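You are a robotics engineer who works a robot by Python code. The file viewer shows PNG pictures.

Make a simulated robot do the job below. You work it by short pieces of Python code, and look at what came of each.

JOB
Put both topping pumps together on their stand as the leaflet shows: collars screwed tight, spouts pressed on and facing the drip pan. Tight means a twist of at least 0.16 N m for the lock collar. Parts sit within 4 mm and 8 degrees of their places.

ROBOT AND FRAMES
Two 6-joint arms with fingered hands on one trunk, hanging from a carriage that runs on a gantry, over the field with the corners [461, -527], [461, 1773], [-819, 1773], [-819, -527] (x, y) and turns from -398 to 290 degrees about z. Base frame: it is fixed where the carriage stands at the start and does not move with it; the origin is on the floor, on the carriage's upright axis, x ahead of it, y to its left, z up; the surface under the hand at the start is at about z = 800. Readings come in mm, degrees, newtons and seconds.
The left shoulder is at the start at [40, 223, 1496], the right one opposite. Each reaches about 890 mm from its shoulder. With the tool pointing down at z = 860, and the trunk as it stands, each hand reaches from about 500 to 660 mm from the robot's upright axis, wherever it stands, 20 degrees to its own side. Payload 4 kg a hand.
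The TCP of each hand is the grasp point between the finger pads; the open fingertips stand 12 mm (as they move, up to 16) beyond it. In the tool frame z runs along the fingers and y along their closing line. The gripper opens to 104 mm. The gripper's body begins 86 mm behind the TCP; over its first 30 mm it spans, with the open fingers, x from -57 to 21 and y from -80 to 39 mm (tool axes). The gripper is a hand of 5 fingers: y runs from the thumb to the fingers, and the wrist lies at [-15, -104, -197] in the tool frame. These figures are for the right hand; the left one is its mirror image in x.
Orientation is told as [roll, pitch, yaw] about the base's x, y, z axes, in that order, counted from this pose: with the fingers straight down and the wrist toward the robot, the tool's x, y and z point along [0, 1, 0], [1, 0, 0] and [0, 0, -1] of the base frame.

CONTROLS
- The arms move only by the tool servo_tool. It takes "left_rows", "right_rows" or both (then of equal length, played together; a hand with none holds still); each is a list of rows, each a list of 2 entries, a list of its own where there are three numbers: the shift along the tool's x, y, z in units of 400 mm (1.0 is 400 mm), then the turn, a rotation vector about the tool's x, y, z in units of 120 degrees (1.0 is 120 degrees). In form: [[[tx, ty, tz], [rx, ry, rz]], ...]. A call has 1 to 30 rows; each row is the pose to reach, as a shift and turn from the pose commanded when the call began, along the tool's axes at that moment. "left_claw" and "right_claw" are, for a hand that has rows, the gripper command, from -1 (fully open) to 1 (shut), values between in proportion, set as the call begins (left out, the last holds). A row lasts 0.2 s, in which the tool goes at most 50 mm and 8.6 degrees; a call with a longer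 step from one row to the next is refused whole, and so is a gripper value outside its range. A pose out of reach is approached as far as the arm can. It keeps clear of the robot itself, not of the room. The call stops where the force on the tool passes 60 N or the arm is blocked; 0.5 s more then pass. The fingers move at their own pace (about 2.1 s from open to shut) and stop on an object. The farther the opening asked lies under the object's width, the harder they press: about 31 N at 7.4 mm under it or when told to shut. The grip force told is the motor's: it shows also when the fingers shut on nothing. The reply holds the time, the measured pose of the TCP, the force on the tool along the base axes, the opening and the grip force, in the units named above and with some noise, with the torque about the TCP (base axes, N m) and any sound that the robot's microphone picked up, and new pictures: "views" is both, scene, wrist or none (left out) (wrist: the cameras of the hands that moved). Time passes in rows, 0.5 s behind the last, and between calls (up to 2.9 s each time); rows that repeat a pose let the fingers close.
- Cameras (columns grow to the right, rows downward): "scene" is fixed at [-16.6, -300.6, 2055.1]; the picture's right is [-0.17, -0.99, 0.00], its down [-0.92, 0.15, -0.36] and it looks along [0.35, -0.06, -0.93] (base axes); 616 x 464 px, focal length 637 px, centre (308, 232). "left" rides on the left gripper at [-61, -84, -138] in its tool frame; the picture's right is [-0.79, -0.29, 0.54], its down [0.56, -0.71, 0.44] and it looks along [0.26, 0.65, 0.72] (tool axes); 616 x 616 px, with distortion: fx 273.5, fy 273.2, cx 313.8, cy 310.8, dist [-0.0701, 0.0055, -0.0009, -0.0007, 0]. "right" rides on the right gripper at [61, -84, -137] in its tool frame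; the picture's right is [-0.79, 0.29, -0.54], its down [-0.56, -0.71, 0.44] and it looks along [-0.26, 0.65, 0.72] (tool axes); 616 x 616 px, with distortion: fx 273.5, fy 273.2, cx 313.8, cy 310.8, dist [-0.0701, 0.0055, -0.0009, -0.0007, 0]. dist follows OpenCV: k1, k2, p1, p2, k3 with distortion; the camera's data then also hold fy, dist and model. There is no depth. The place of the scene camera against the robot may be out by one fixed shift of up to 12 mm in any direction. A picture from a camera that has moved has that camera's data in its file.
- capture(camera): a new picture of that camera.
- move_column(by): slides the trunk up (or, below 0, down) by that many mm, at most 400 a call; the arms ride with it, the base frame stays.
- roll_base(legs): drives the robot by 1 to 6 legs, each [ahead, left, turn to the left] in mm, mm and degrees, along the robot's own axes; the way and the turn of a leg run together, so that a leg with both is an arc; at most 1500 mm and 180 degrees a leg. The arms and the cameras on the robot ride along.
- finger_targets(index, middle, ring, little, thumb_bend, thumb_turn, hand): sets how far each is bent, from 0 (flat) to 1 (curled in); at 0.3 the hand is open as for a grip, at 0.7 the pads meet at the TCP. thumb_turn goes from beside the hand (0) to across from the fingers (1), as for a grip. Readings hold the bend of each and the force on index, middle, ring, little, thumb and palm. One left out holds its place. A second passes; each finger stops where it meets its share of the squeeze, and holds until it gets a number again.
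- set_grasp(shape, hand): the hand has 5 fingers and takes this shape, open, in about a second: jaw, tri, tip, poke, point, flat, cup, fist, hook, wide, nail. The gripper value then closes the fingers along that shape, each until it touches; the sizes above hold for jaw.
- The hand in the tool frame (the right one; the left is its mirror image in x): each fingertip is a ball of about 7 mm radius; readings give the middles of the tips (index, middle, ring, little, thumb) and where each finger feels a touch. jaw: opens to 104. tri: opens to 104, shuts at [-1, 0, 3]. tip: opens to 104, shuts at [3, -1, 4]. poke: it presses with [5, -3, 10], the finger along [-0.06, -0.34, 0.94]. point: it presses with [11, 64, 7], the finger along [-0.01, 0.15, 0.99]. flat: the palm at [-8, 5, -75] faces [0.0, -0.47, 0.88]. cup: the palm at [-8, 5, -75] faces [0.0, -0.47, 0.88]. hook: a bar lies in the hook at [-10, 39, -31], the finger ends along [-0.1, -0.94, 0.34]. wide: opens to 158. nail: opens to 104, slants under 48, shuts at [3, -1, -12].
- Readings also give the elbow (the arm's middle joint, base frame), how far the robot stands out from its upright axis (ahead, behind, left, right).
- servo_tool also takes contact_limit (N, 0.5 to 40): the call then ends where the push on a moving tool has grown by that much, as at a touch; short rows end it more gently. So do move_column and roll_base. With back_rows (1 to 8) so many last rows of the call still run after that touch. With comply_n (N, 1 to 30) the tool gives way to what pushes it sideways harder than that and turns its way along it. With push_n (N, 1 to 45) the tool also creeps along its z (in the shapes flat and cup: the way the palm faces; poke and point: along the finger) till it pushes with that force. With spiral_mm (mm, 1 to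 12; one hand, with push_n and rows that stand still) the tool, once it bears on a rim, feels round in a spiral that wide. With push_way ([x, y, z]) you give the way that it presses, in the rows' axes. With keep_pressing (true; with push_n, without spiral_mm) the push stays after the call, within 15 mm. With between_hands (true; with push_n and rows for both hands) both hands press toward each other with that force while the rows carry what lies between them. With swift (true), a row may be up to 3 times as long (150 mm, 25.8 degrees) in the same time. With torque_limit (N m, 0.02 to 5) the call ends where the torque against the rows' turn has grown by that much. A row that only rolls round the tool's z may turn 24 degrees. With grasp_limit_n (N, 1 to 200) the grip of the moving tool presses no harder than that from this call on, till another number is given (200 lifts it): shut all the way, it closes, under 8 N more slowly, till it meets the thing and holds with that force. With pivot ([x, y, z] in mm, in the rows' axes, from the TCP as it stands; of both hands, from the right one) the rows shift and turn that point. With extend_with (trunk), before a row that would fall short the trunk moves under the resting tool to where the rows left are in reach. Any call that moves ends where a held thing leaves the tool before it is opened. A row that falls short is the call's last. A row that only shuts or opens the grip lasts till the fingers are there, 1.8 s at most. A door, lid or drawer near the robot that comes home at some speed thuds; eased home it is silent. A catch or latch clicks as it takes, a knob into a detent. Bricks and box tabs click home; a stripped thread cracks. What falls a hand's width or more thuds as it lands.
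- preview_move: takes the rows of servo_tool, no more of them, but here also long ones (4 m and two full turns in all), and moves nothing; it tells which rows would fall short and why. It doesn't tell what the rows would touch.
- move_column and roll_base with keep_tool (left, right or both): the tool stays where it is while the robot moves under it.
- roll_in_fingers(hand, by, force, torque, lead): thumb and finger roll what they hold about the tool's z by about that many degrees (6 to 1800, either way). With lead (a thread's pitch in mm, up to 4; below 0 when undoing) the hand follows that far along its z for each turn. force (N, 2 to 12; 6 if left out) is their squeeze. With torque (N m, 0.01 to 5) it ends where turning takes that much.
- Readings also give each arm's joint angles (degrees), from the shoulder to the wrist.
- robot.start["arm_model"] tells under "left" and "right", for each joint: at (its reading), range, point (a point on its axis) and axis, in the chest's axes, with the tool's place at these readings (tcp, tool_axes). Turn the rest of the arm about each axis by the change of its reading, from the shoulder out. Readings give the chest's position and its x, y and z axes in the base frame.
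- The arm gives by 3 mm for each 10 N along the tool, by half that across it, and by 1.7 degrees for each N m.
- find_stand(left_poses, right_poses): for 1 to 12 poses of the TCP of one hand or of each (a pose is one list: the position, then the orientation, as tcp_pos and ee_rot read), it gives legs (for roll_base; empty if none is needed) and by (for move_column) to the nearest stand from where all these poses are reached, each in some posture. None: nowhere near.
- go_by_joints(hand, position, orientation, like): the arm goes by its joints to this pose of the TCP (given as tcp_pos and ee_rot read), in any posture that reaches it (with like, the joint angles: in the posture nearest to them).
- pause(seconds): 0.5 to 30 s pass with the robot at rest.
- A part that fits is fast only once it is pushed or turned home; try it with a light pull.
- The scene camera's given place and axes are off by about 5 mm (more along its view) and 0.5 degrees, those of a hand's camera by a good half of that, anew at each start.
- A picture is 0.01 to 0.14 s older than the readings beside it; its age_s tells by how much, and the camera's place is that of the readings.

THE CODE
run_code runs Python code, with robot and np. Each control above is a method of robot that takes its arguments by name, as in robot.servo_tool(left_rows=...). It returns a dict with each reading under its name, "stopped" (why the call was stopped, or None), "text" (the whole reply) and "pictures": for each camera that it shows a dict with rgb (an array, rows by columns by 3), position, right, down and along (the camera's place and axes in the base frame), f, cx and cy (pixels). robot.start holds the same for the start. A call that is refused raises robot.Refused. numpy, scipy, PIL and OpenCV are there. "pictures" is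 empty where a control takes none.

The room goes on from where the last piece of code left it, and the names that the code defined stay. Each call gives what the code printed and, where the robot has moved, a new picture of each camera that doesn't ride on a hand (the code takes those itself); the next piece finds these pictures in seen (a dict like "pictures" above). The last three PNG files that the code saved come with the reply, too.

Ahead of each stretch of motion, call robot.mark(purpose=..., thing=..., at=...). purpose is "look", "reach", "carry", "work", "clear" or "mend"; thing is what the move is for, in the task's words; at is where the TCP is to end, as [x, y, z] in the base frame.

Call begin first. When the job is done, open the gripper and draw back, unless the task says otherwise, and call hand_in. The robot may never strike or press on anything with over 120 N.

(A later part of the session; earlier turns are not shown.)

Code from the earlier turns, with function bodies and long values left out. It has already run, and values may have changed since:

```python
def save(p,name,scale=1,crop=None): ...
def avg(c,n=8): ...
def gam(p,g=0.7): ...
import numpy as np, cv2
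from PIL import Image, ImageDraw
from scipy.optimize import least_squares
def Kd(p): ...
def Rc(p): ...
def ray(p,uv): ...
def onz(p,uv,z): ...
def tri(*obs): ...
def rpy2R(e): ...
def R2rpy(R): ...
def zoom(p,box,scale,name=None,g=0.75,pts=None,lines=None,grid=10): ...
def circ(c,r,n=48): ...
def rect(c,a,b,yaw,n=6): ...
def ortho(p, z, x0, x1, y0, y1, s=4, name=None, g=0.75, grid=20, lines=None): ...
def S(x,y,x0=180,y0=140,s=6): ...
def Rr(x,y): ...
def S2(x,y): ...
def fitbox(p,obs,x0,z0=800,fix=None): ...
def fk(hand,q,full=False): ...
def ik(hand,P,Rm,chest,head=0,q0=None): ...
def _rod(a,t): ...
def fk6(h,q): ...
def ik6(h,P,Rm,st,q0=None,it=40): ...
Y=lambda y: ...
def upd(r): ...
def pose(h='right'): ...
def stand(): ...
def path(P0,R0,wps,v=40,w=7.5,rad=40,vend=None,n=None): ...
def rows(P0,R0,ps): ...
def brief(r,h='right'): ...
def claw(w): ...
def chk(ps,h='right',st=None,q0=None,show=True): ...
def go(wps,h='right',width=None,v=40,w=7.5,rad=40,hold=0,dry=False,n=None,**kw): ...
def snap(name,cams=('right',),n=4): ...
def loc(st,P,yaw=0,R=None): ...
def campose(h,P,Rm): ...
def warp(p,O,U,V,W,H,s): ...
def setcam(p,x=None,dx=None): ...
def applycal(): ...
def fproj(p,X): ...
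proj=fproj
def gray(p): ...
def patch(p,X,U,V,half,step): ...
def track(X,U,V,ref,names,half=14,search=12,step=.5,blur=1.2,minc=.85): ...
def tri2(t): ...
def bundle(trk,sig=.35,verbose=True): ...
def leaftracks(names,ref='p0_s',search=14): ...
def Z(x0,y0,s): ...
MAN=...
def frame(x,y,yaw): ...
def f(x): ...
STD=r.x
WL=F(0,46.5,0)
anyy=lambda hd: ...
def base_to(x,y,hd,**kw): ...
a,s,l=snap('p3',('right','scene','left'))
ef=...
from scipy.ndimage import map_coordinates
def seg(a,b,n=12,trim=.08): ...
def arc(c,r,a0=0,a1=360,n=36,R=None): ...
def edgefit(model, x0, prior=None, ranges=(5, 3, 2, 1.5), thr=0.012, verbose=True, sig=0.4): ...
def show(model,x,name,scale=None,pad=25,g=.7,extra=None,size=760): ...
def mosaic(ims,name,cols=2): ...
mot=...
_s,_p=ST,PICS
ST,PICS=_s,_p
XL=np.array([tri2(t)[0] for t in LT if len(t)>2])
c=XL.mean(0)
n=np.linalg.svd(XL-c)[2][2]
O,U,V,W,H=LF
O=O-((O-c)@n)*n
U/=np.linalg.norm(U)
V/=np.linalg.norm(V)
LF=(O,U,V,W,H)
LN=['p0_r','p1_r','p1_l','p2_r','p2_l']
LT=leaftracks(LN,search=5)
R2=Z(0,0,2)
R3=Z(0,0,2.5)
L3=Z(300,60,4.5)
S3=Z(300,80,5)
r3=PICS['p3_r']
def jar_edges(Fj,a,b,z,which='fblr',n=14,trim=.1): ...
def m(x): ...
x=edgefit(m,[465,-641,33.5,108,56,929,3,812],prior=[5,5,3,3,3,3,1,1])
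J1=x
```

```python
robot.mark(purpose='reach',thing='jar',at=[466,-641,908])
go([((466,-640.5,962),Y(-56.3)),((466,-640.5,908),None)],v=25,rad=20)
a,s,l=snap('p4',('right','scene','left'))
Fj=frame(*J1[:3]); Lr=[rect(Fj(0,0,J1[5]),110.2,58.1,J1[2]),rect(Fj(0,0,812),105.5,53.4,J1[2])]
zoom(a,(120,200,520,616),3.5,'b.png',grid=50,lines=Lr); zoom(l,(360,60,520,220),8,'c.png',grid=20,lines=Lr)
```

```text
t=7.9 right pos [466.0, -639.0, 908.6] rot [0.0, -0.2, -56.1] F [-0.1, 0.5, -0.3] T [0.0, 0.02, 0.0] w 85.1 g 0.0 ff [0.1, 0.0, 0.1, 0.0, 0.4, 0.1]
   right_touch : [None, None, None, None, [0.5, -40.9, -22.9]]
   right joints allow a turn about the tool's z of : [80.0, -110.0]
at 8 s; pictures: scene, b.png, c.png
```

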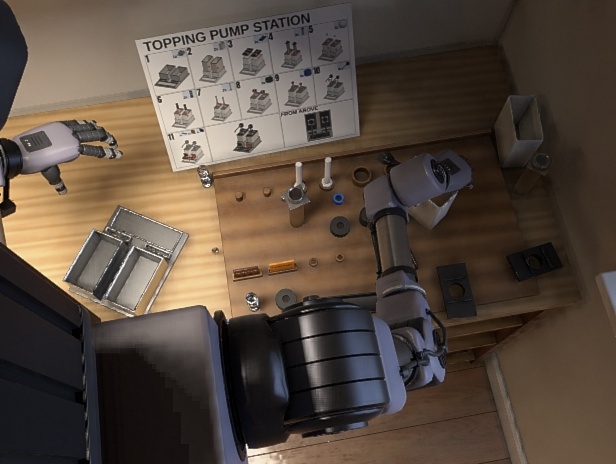

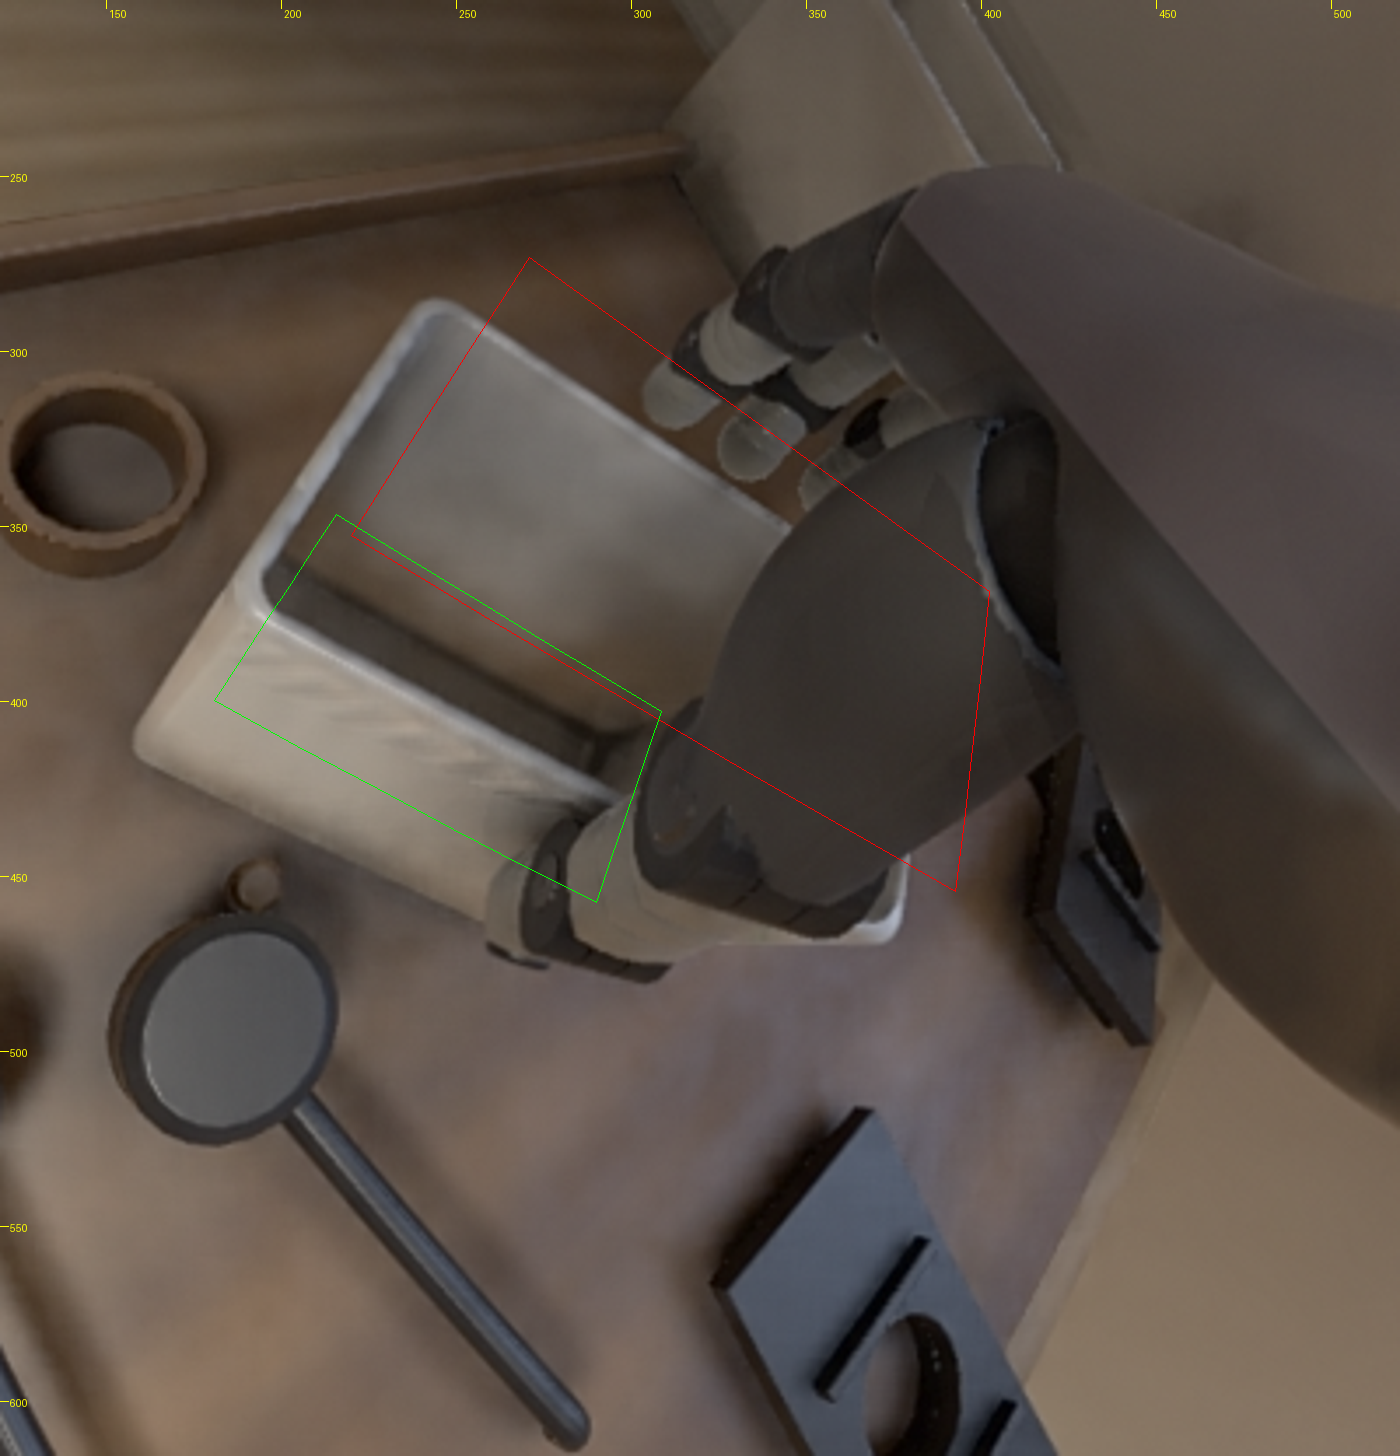

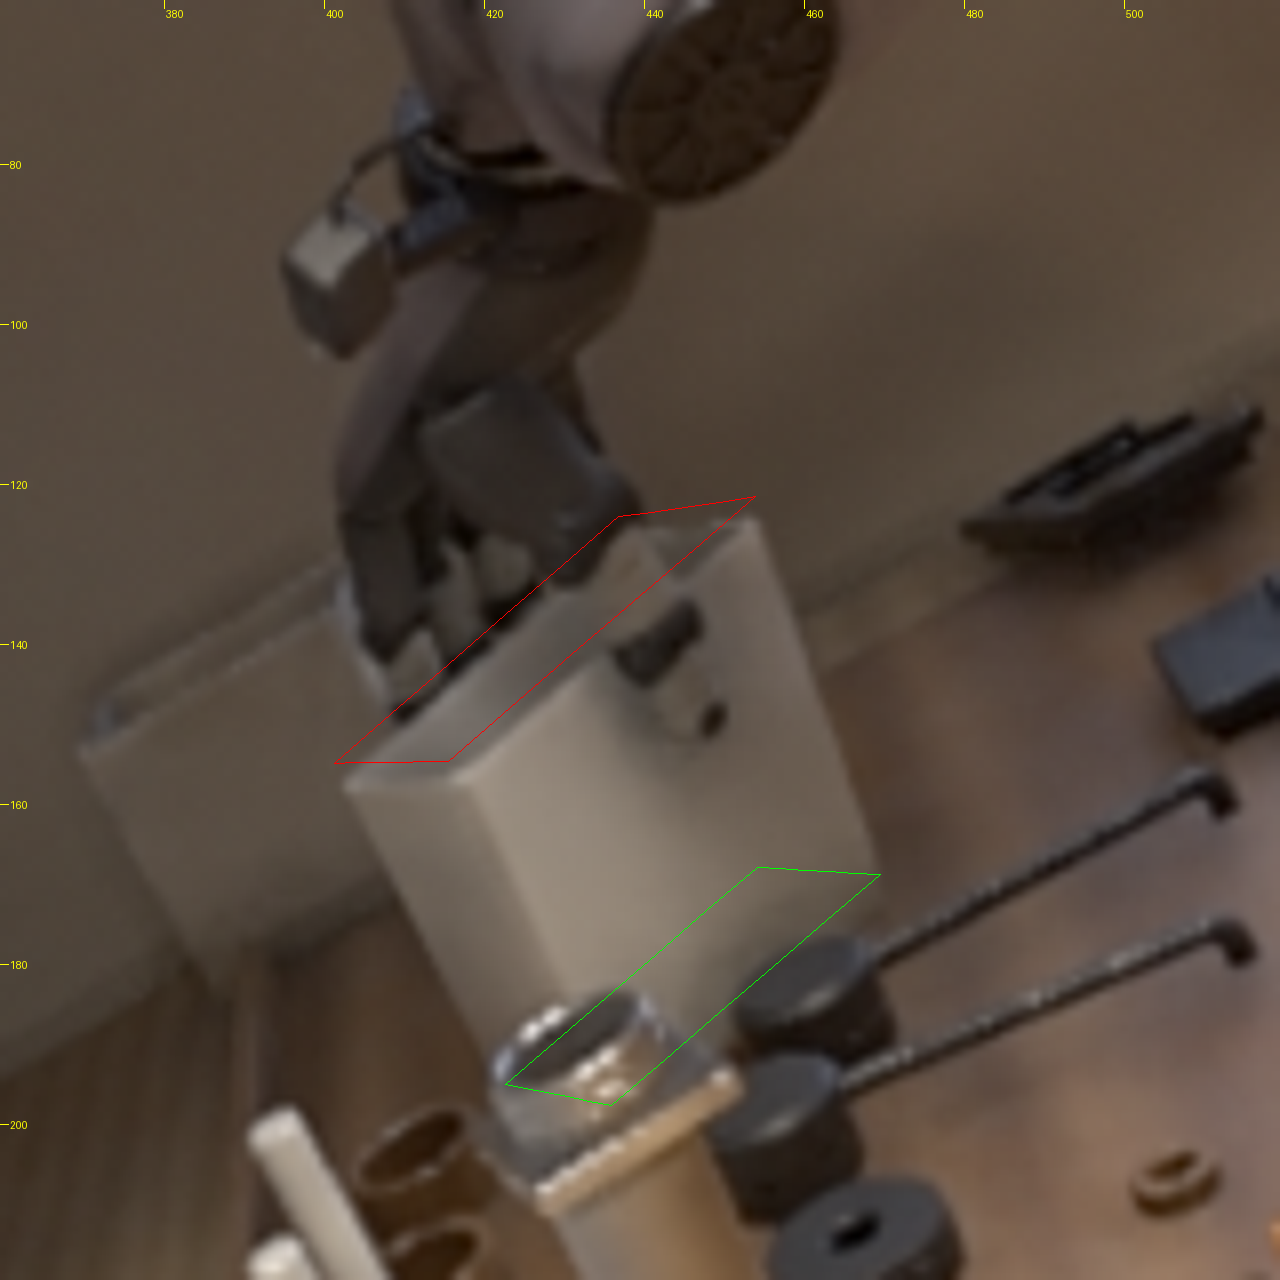

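```python
a,l=snap('p5',('right','left'))
print('change',np.abs(a['f32']-PICS['p4_r']['f32']).mean(2).max())
def m(x,pn='p5'):
    Fj=frame(*x[:3]); a,b,z,t,zb=x[3:8]
    E=jar_edges(Fj,a,b,z,n=20); Eb=jar_edges(Fj,a,b,zb,n=20)
    o=[(pn+'_r',E[0],0),(pn+'_r',E[1][:13],0),(pn+'_r',Eb[3][8:],0),(pn+'_r',E[2][-4:],0)]
    Ei=jar_edges(Fj,a-2*t,b-2*t,z,n=20); o+=[(pn+'_r',Ei[3][9:],0),(pn+'_r',Ei[0],0)]
    o+=[(pn+'_l',E[0],0),(pn+'_l',E[3][12:],0),(pn+'_l',E[3][:4],0)]
    return o
r5=PICS['p5_r']; Q=Z(120,200,3.5)
print(onz(r5,Q(428,288),929.6),onz(r5,Q(228,597),929.6),onz(r5,Q(125,752),809))
x=edgefit(m,[468,-626,33.7,110.2,58.1,929.6,2.3,809],prior=[5,5,3,.3,.3,2,.2,1],ranges=(7,4,2,1.5)); show(m,x,'a.png'); J1=x
```

```text
change 2.4166667
[ 526.9 -614.2  929.6] [ 494.5 -569.6  929.6] [ 493.8 -570.   809. ]
fit [ 466.67 -624.21   34.97  110.2    56.76  931.82    2.83  804.26] sd [0.16 0.16 0.13 0.3  0.18 0.24 0.06 0.59] n 83 med 0.15 inl 0.92
at 8 s; pictures: a.png
```

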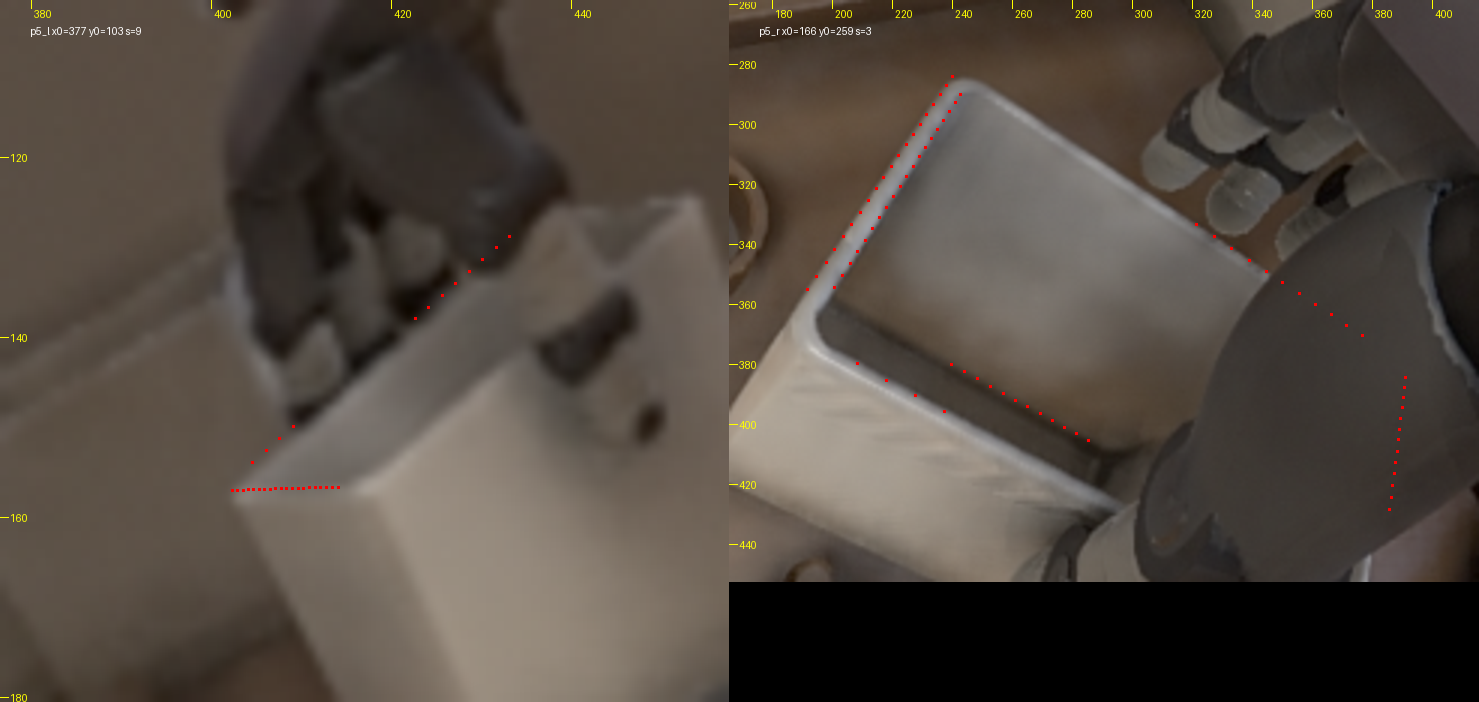

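```python
def redges(Fj,a,b,z,n=20,trim=.08):
    E={'f':((a/2,b/2),(a/2,-b/2)),'r':((a/2,-b/2),(-a/2,-b/2)),'b':((-a/2,b/2),(-a/2,-b/2)),'l':((a/2,b/2),(-a/2,b/2))}
    return {k:seg(Fj(*E[k][0],z),Fj(*E[k][1],z),n,trim) for k in E}
def m(x,pn='p5'):
    Fj=frame(*x[:3]); a,b,z,t,zb=x[3:8]
    E=redges(Fj,a,b,z); Eb=redges(Fj,a,b,zb); Ei=redges(Fj,a-2*t,b-2*t,z)
    o=[(pn+'_r',E['f'],0),(pn+'_r',E['r'][:13],0),(pn+'_r',Eb['l'][:13],0),(pn+'_r',E['b'][:4],0),(pn+'_r',Ei['l'][:10],0),(pn+'_r',Ei['f'],0)]
    o+=[(pn+'_l',E['r'][:4],0)]
    return o
x=edgefit(m,[467,-625,34.5,110.2,58.1,929.6,2.5,809],prior=[5,5,3,.5,.5,1,.3,1],ranges=(7,4,2,1.5)); show(m,x,'a.png',size=1200); J1=x
```

```text
fit [ 466.26 -624.17   35.32  110.77   58.18  927.63    2.88  812.2 ] sd [0.08 0.25 0.1  0.33 0.21 0.35 0.06 0.77] n 84 med 0.14 inl 0.95
at 8 s; pictures: a.png
```

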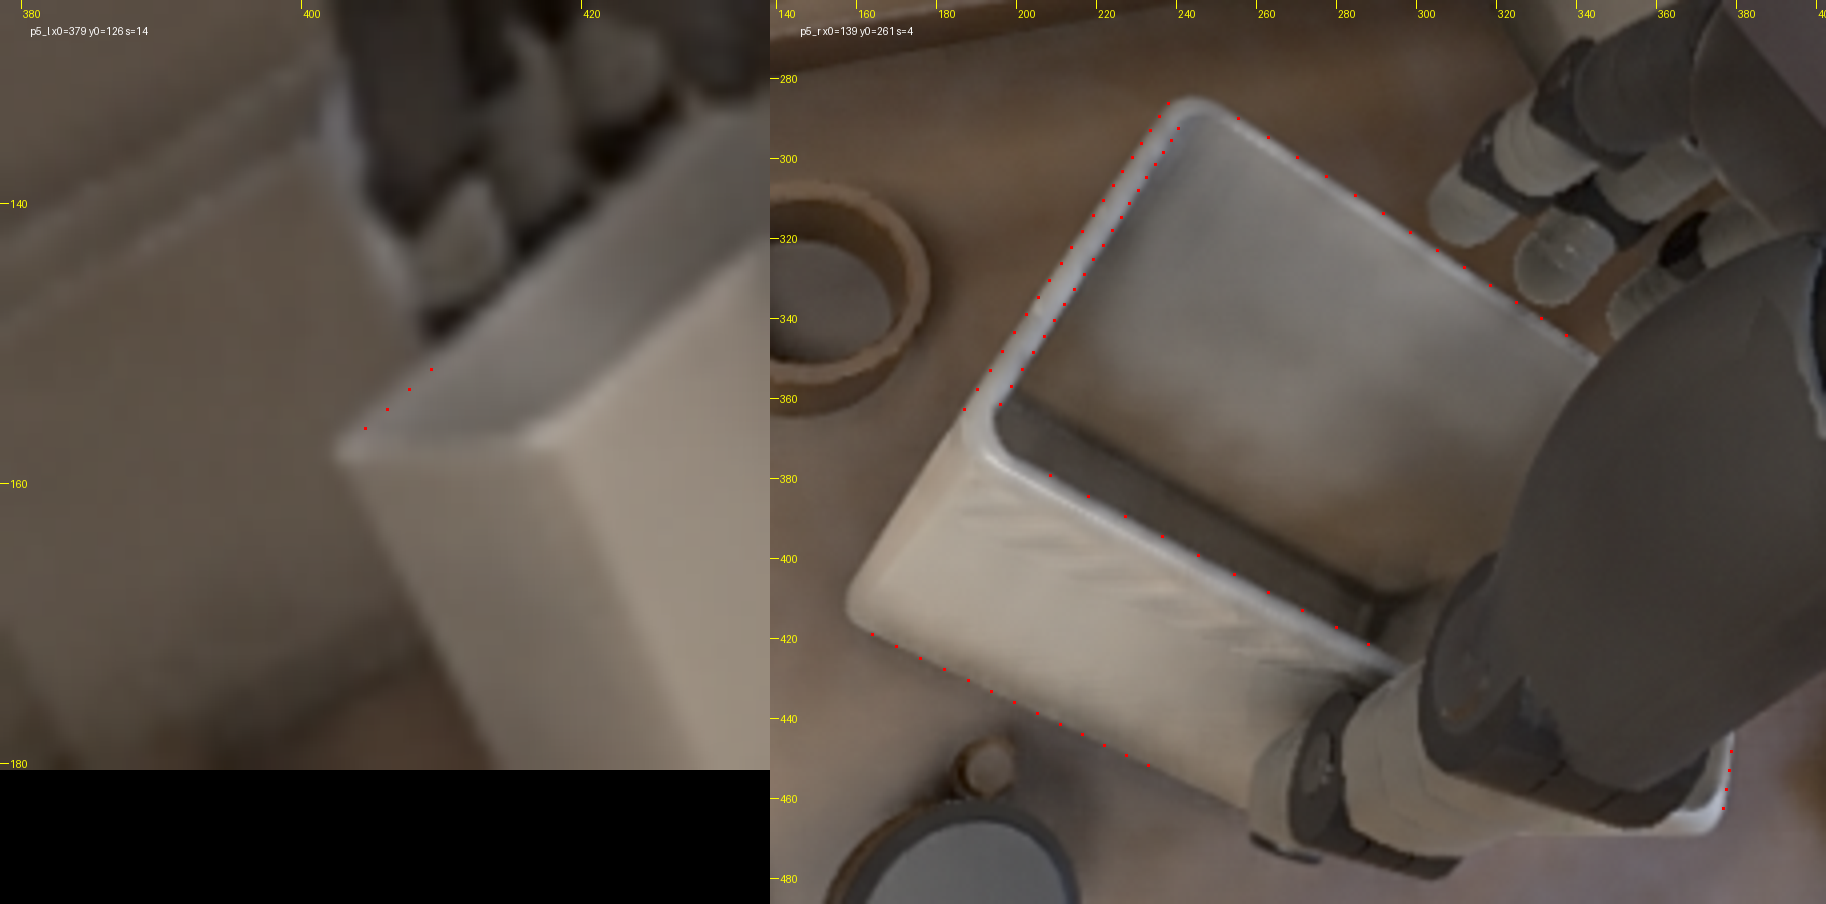

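```python
robot.mark(purpose='mend',thing='jar',at=[466,-624,913])
go([((466.3,-624.5,913),Y(-54.7))],n=2)
def grip(width=None,force=None,nrows=1,h='right',**kw):
    a={h+'_rows':[[[0,0,0],[0,0,0]]]*nrows,h+'_claw':1.0 if width is None else claw(width)}
    if force: a['grasp_limit_n']=force
    r=upd(robot.servo_tool(**a,**kw)); brief(r,h); return r
robot.mark(purpose='reach',thing='jar',at=[466,-624,913])
r=grip(force=24,nrows=2)
print(r['right_fingertips'],r['right_bend'])
a=snap('p6')
zoom(a,(120,200,520,616),3.5,'b.png',grid=50,lines=[rect(frame(*J1[:3])(0,0,929),110.2,58.1,J1[2])])
```

```text
t=8.7 right pos [467.1, -624.6, 913.0] rot [-0.1, 0.4, -54.8] F [0.1, -0.3, 0.8] T [0.02, 0.01, 0.0] w 85.4 g 0.1 ff [0.0, 0.0, 0.1, 0.1, 0.1, 0.0]
   right joints allow a turn about the tool's z of : [90.0, -110.0]
t=10.8 right pos [466.7, -624.7, 912.9] rot [0.0, 0.3, -54.8] F [-0.4, 0.8, -0.1] T [-0.03, 0.01, 0.02] w 56.0 g 0.0 ff [0.3, 0.1, 0.0, 0.1, 0.4, 0.0]
   left_mean force : [0.02, -0.02, 0.13]
   right_mean force : [0.0, 0.06, -0.02]
   right_touch : [[9.5, 25.7, 3.8], None, None, None, [0.2, -31.6, 4.0]]
   right joints allow a turn about the tool's z of : [90.0, -110.0]
[[8.0, 32.3, 3.9], [-10.3, 32.7, 3.9], [-29.7, 32.6, -0.5], [-50.9, 37.1, -10.5], [0.2, -39.1, 2.9]] [0.5, 0.5, 0.51, 0.45, 0.46, 0.99]
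at 11 s; pictures: scene, b.png
```

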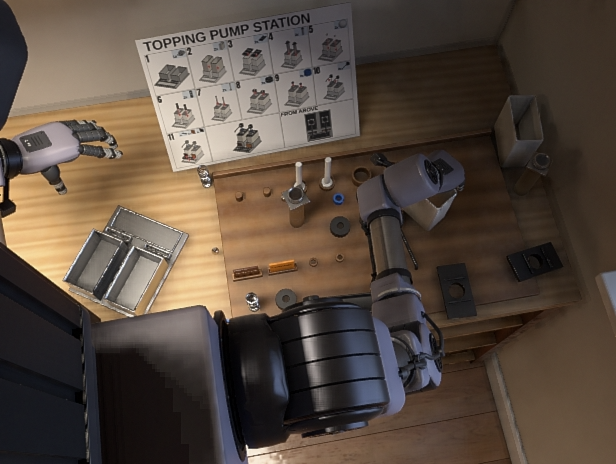

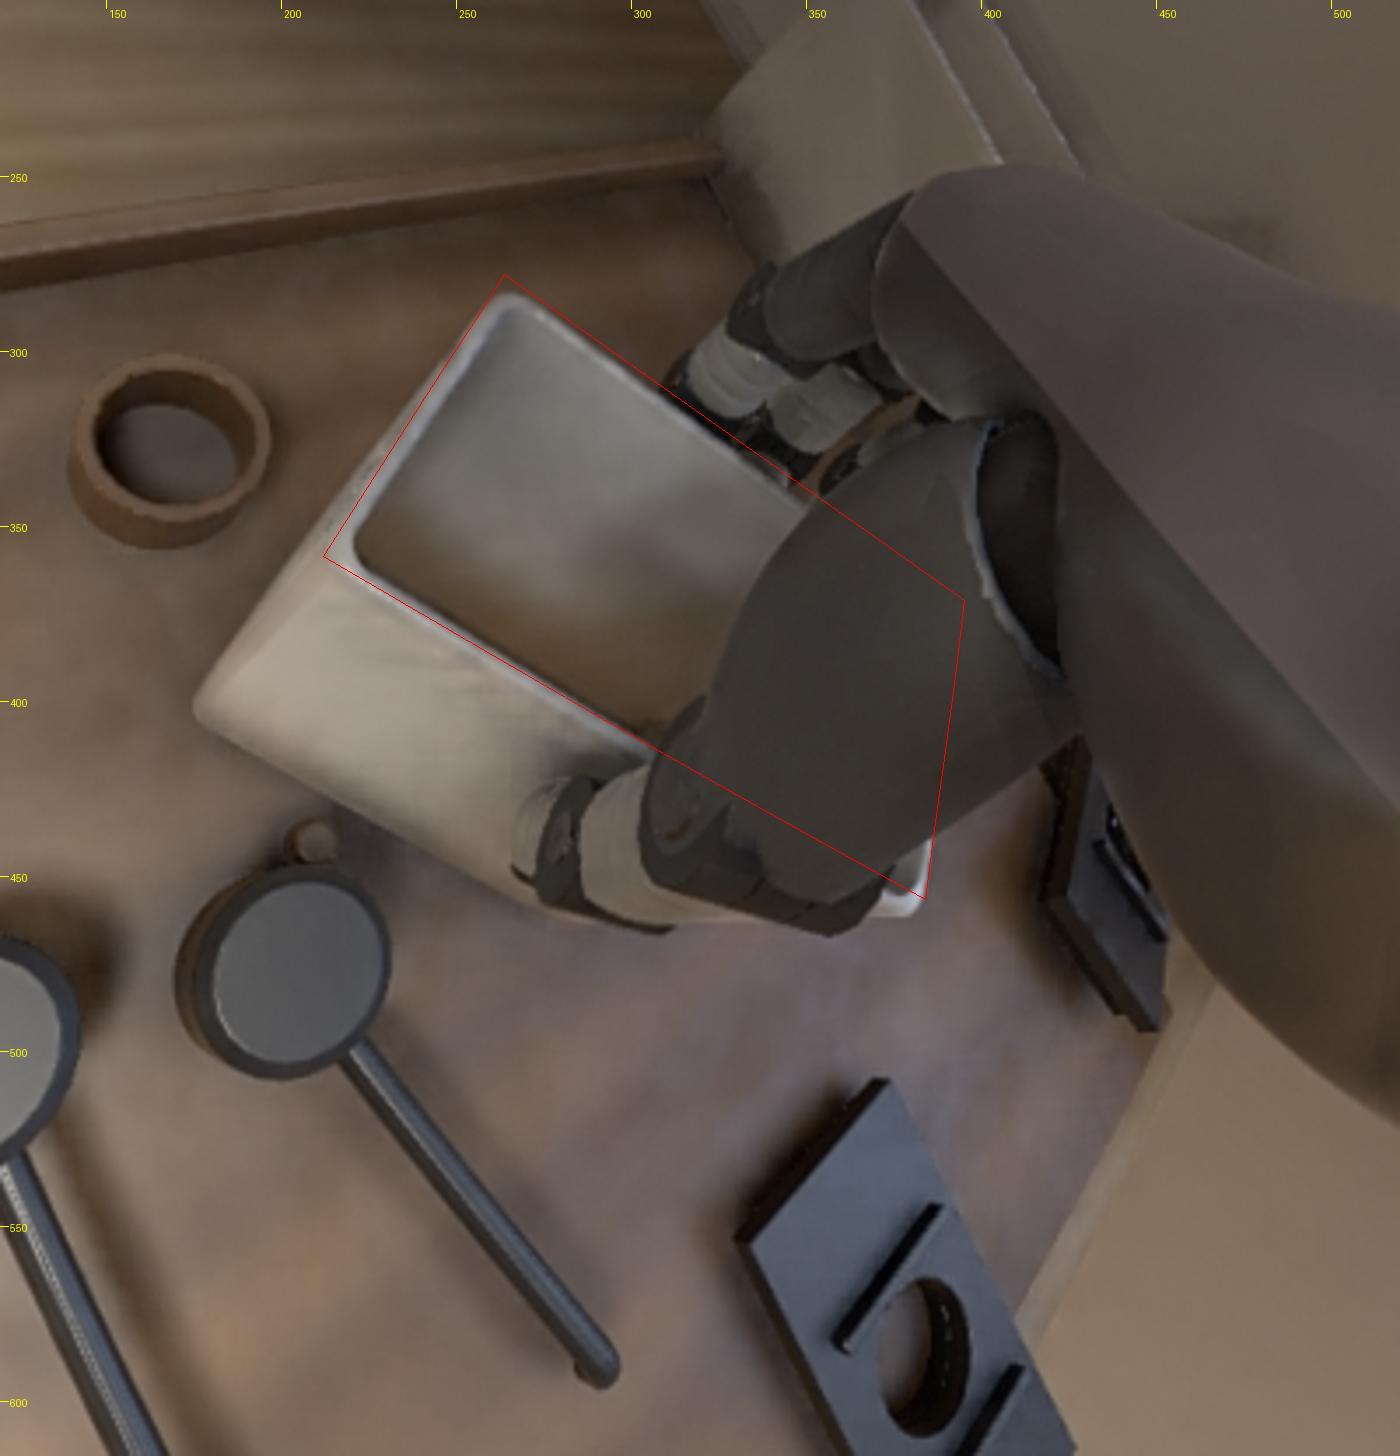

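```python
robot.mark(purpose='carry',thing='jar',at=[442,51,914])
P,Rm=pose()
wps=[(P+[0,0,70],None),((440,-560,1068),Y(-30))]
go(wps,dry=True)
r=go(wps,v=30)
print(r['right_fingertips'])
a,l=snap('p7',('right','left'))
zoom(a,(0,100,520,616),2.5,'b.png',grid=50); zoom(l,(300,0,616,300),4,'c.png',grid=20)
```

```text
chk right rows 7 err 0.0 margin (28, 6) qend [-13.   35.4 115.9   8.1 -72.2  47.4] elbow ymin -530.0 xmax 97.0 zmin 1180.0
every row is in reach
right fingertips at the last pose, as now bent (base frame): [[471.0, -569.0, 1063.0], [463.0, -585.0, 1063.0], [453.0, -601.0, 1067.0], [446.0, -622.0, 1078.0], [406.0, -540.0, 1064.0]]
t=12.9 right pos [439.5, -559.1, 1068.6] rot [-0.2, -0.1, -29.9] F [-0.1, 0.2, -1.6] T [0.0, -0.02, 0.02] w 46.6 g 23.8 ff [13.1, 7.4, 2.3, 0.0, 23.0, 0.0]
   right_touch : [[8.2, 27.3, 3.5], [-10.2, 25.8, 3.9], [-29.0, 25.3, 0.0], None, [0.9, -30.6, 3.5]]
   right joints allow a turn about the tool's z of : [80.0, -140.0]
[[7.5, 30.8, 4.0], [-10.0, 30.8, 3.3], [-29.2, 30.9, 0.6], [-51.0, 35.9, -10.5], [-0.5, -36.0, 2.6]]
at 13 s; pictures: scene, b.png, c.png
```

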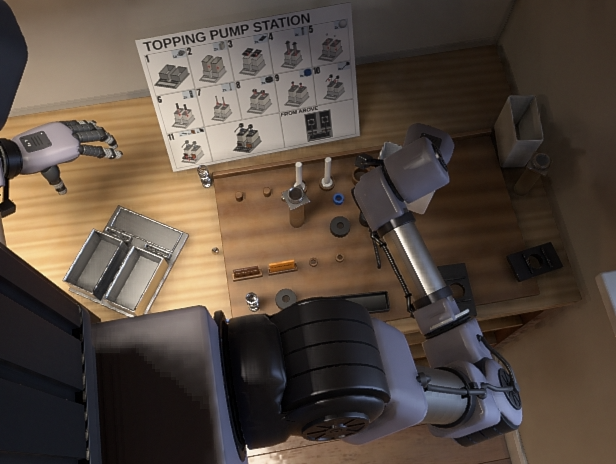

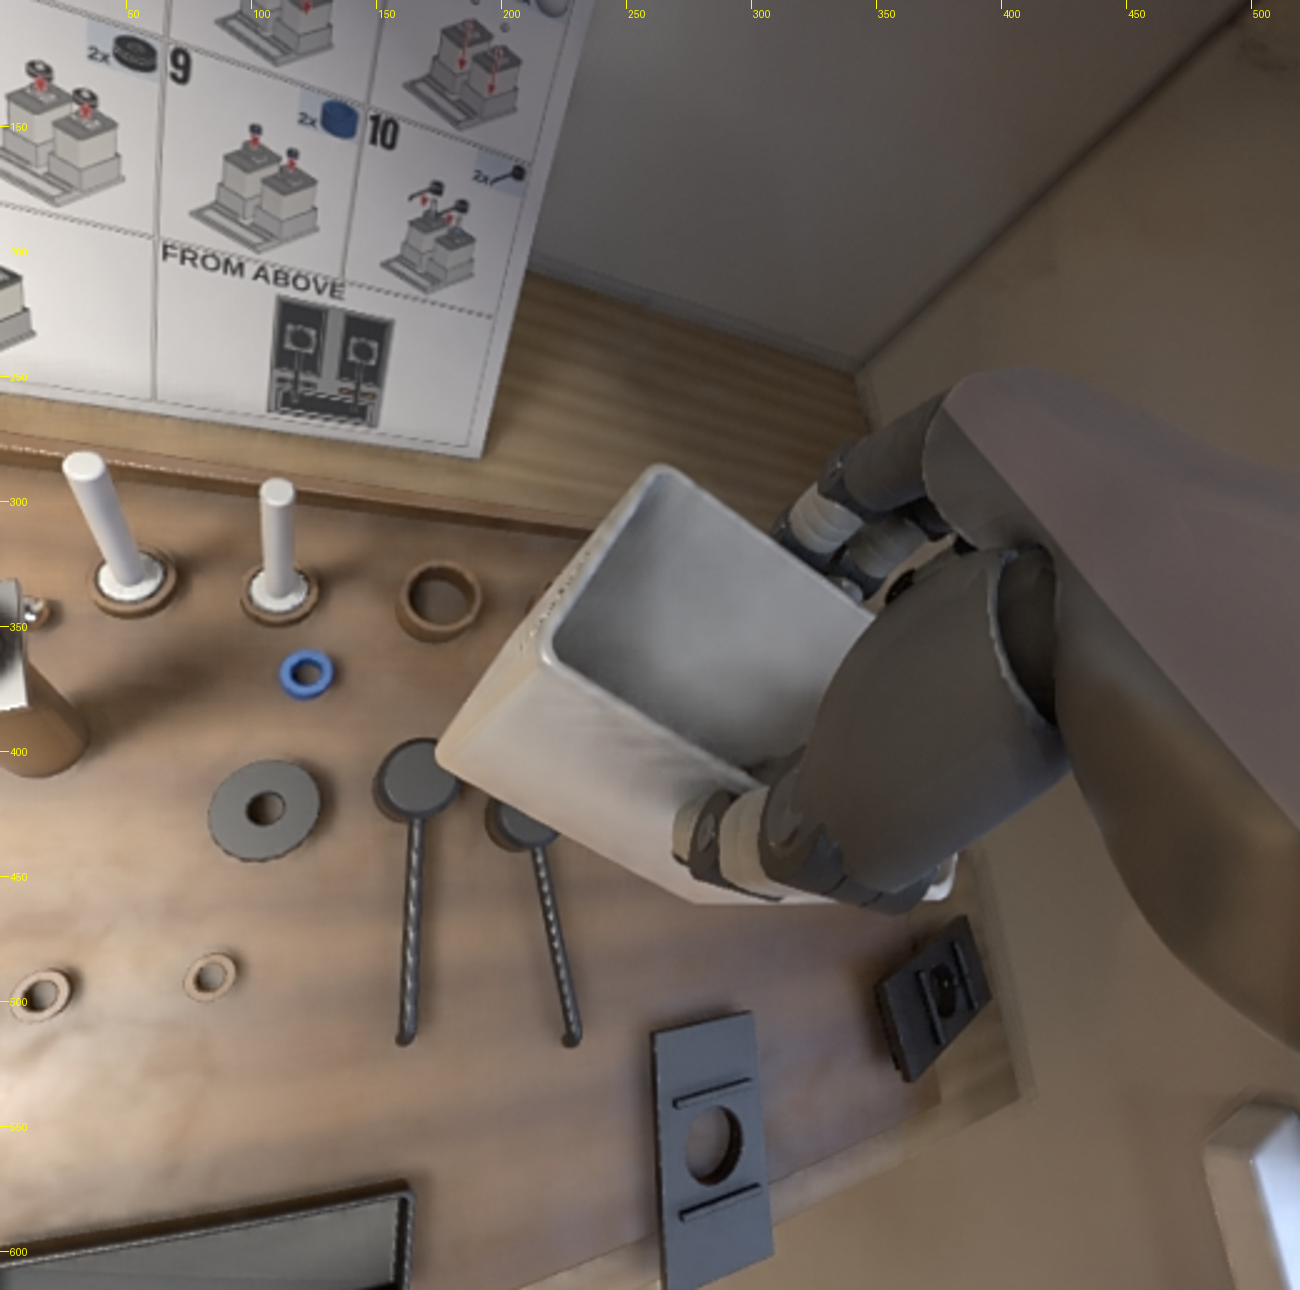

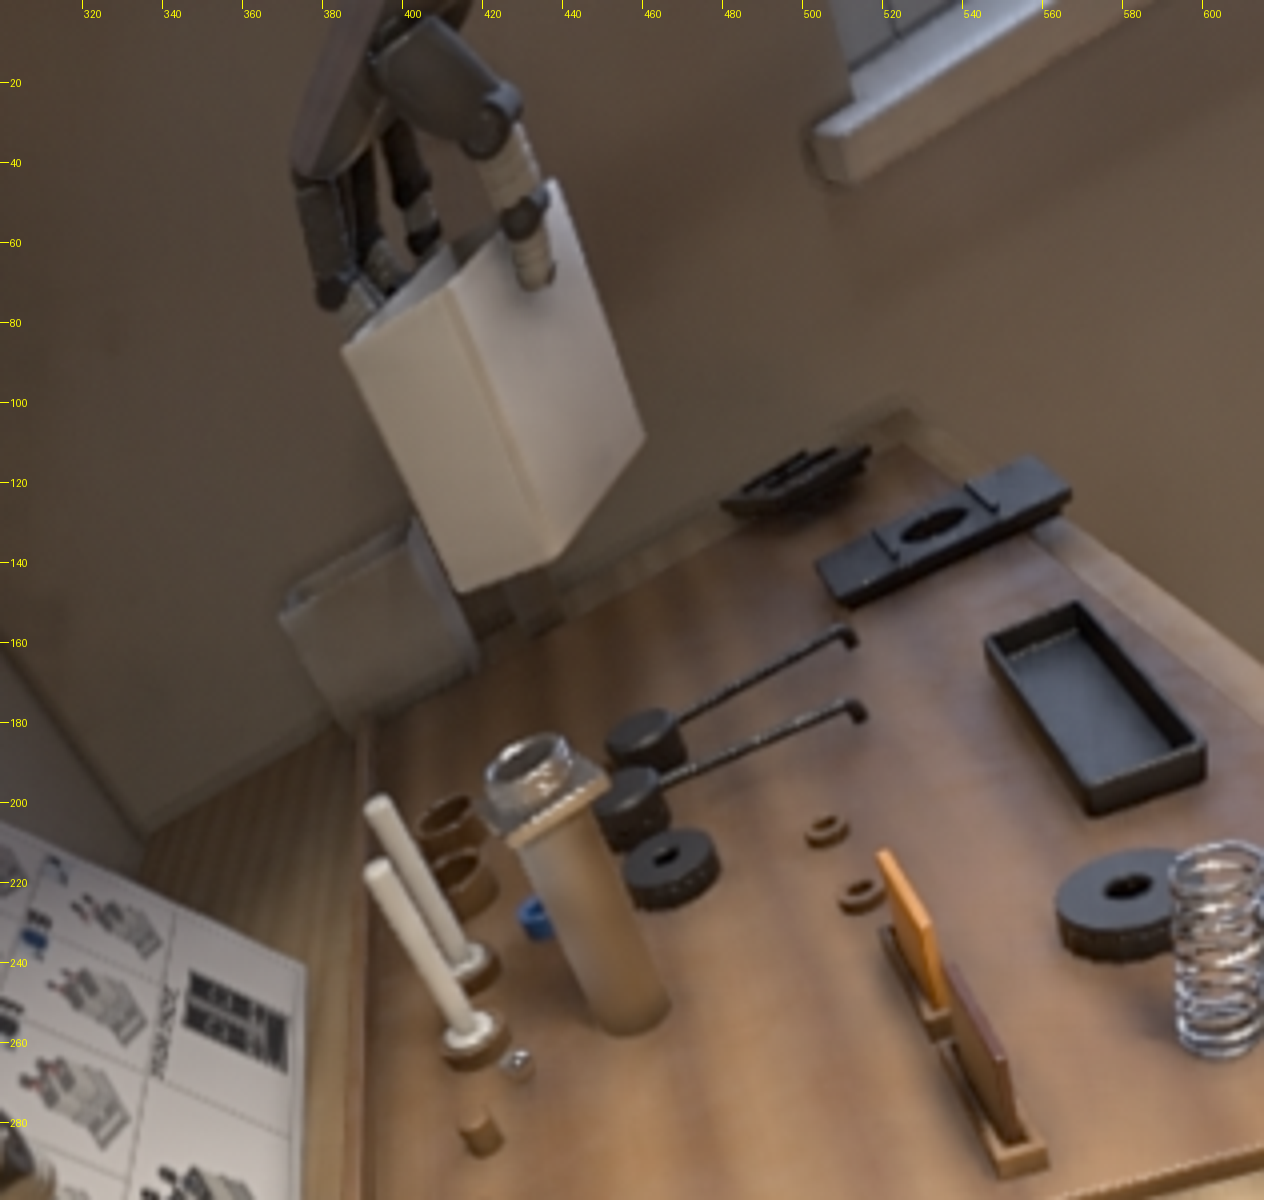

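```python
B=(-68,55,20)
r=base_to(*B)
snap('p8',('right','left'))
wps=[((470,0,1040),Y(50)),(WL+[0,0,1010],Y(57.1)),(WL+[0,0,985],None)]
ps=go(wps,dry=True)
```

```text
stand [ -93.6   34.6 1496.8   19.5] [-90.3, 34.7, 19.5] None
t=14.6 right pos [451.8, -255.6, 1067.5] rot [-0.2, -0.1, -10.9] F [0.0, 0.0, -0.9] T [0.0, -0.02, -0.01] w 46.6 g 23.8 ff [13.1, 7.3, 2.4, 0.1, 22.8, 0.1]
   right_touch : [[7.8, 26.8, 3.5], [-10.1, 26.2, 4.0], [-28.0, 26.0, -0.5], None, [-0.3, -31.2, 2.6]]
chk right rows 12 err 0.0 margin (16, 10) qend [  9.2  -6.8  94.1  15.8 -73.8 -38.7] elbow ymin -349.0 xmax 102.0 zmin 1159.0
every row is in reach
right fingertips at the last pose, as now bent (base frame): [[451.0, 82.0, 982.0], [466.0, 73.0, 982.0], [482.0, 62.0, 986.0], [504.0, 55.0, 997.0], [422.0, 22.0, 983.0]]
at 15 s; pictures: scene
```

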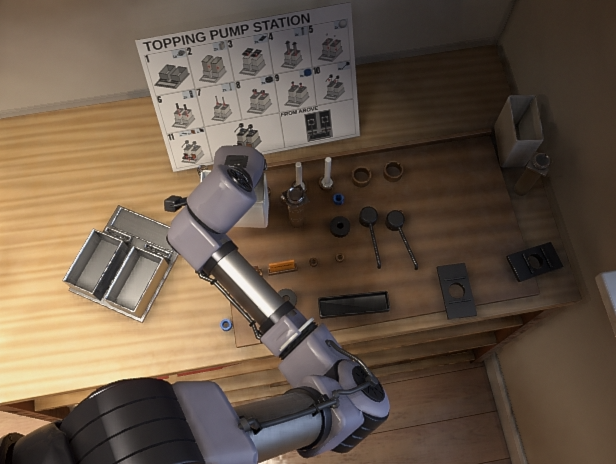

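```python
def base_to(x,y,hd,**kw):
    s=stand(); dt=(hd-s[3]+180)%360-180; h=np.radians(dt)/2
    d=_rod([0,0,1.],np.radians(-s[3])-h)@np.array([x-s[0],y-s[1],0])*(h/np.sin(h) if abs(h)>1e-4 else 1)
    r=upd(robot.roll_base(legs=[[float(d[0]),float(d[1]),float(dt)]],**kw)); print('stand',np.round(stand(),1),r.get('stopped')); brief(r); return r
r=go(wps)
a,l,s=snap('p9',('right','left','scene'))
def wells(z=None):
    F=frame(*STD[:3]); return [rect(F(0,sg*STD[5]/2,STD[6]),STD[3],STD[4],STD[2]) for sg in (1,-1)]
zoom(a,(60,200,460,616),3.5,'b.png',grid=50,lines=wells()); zoom(l,(330,60,616,380),4.5,'c.png',grid=20,lines=wells())
```

```text
t=18.0 right pos [441.2, 51.8, 985.7] rot [0.1, 0.1, 57.2] F [0.1, 0.5, -1.8] T [-0.03, 0.01, 0.0] w 46.6 g 23.6 ff [13.1, 7.3, 2.3, 0.0, 22.8, 0.1]
   right_touch : [[8.5, 27.3, 3.0], [-10.3, 26.2, 4.2], [-28.8, 26.1, -0.4], None, [-0.8, -30.5, 3.7]]
   right joints allow a turn about the tool's z of : [10.0, -140.0]
at 18 s; pictures: scene, b.png, c.png
```

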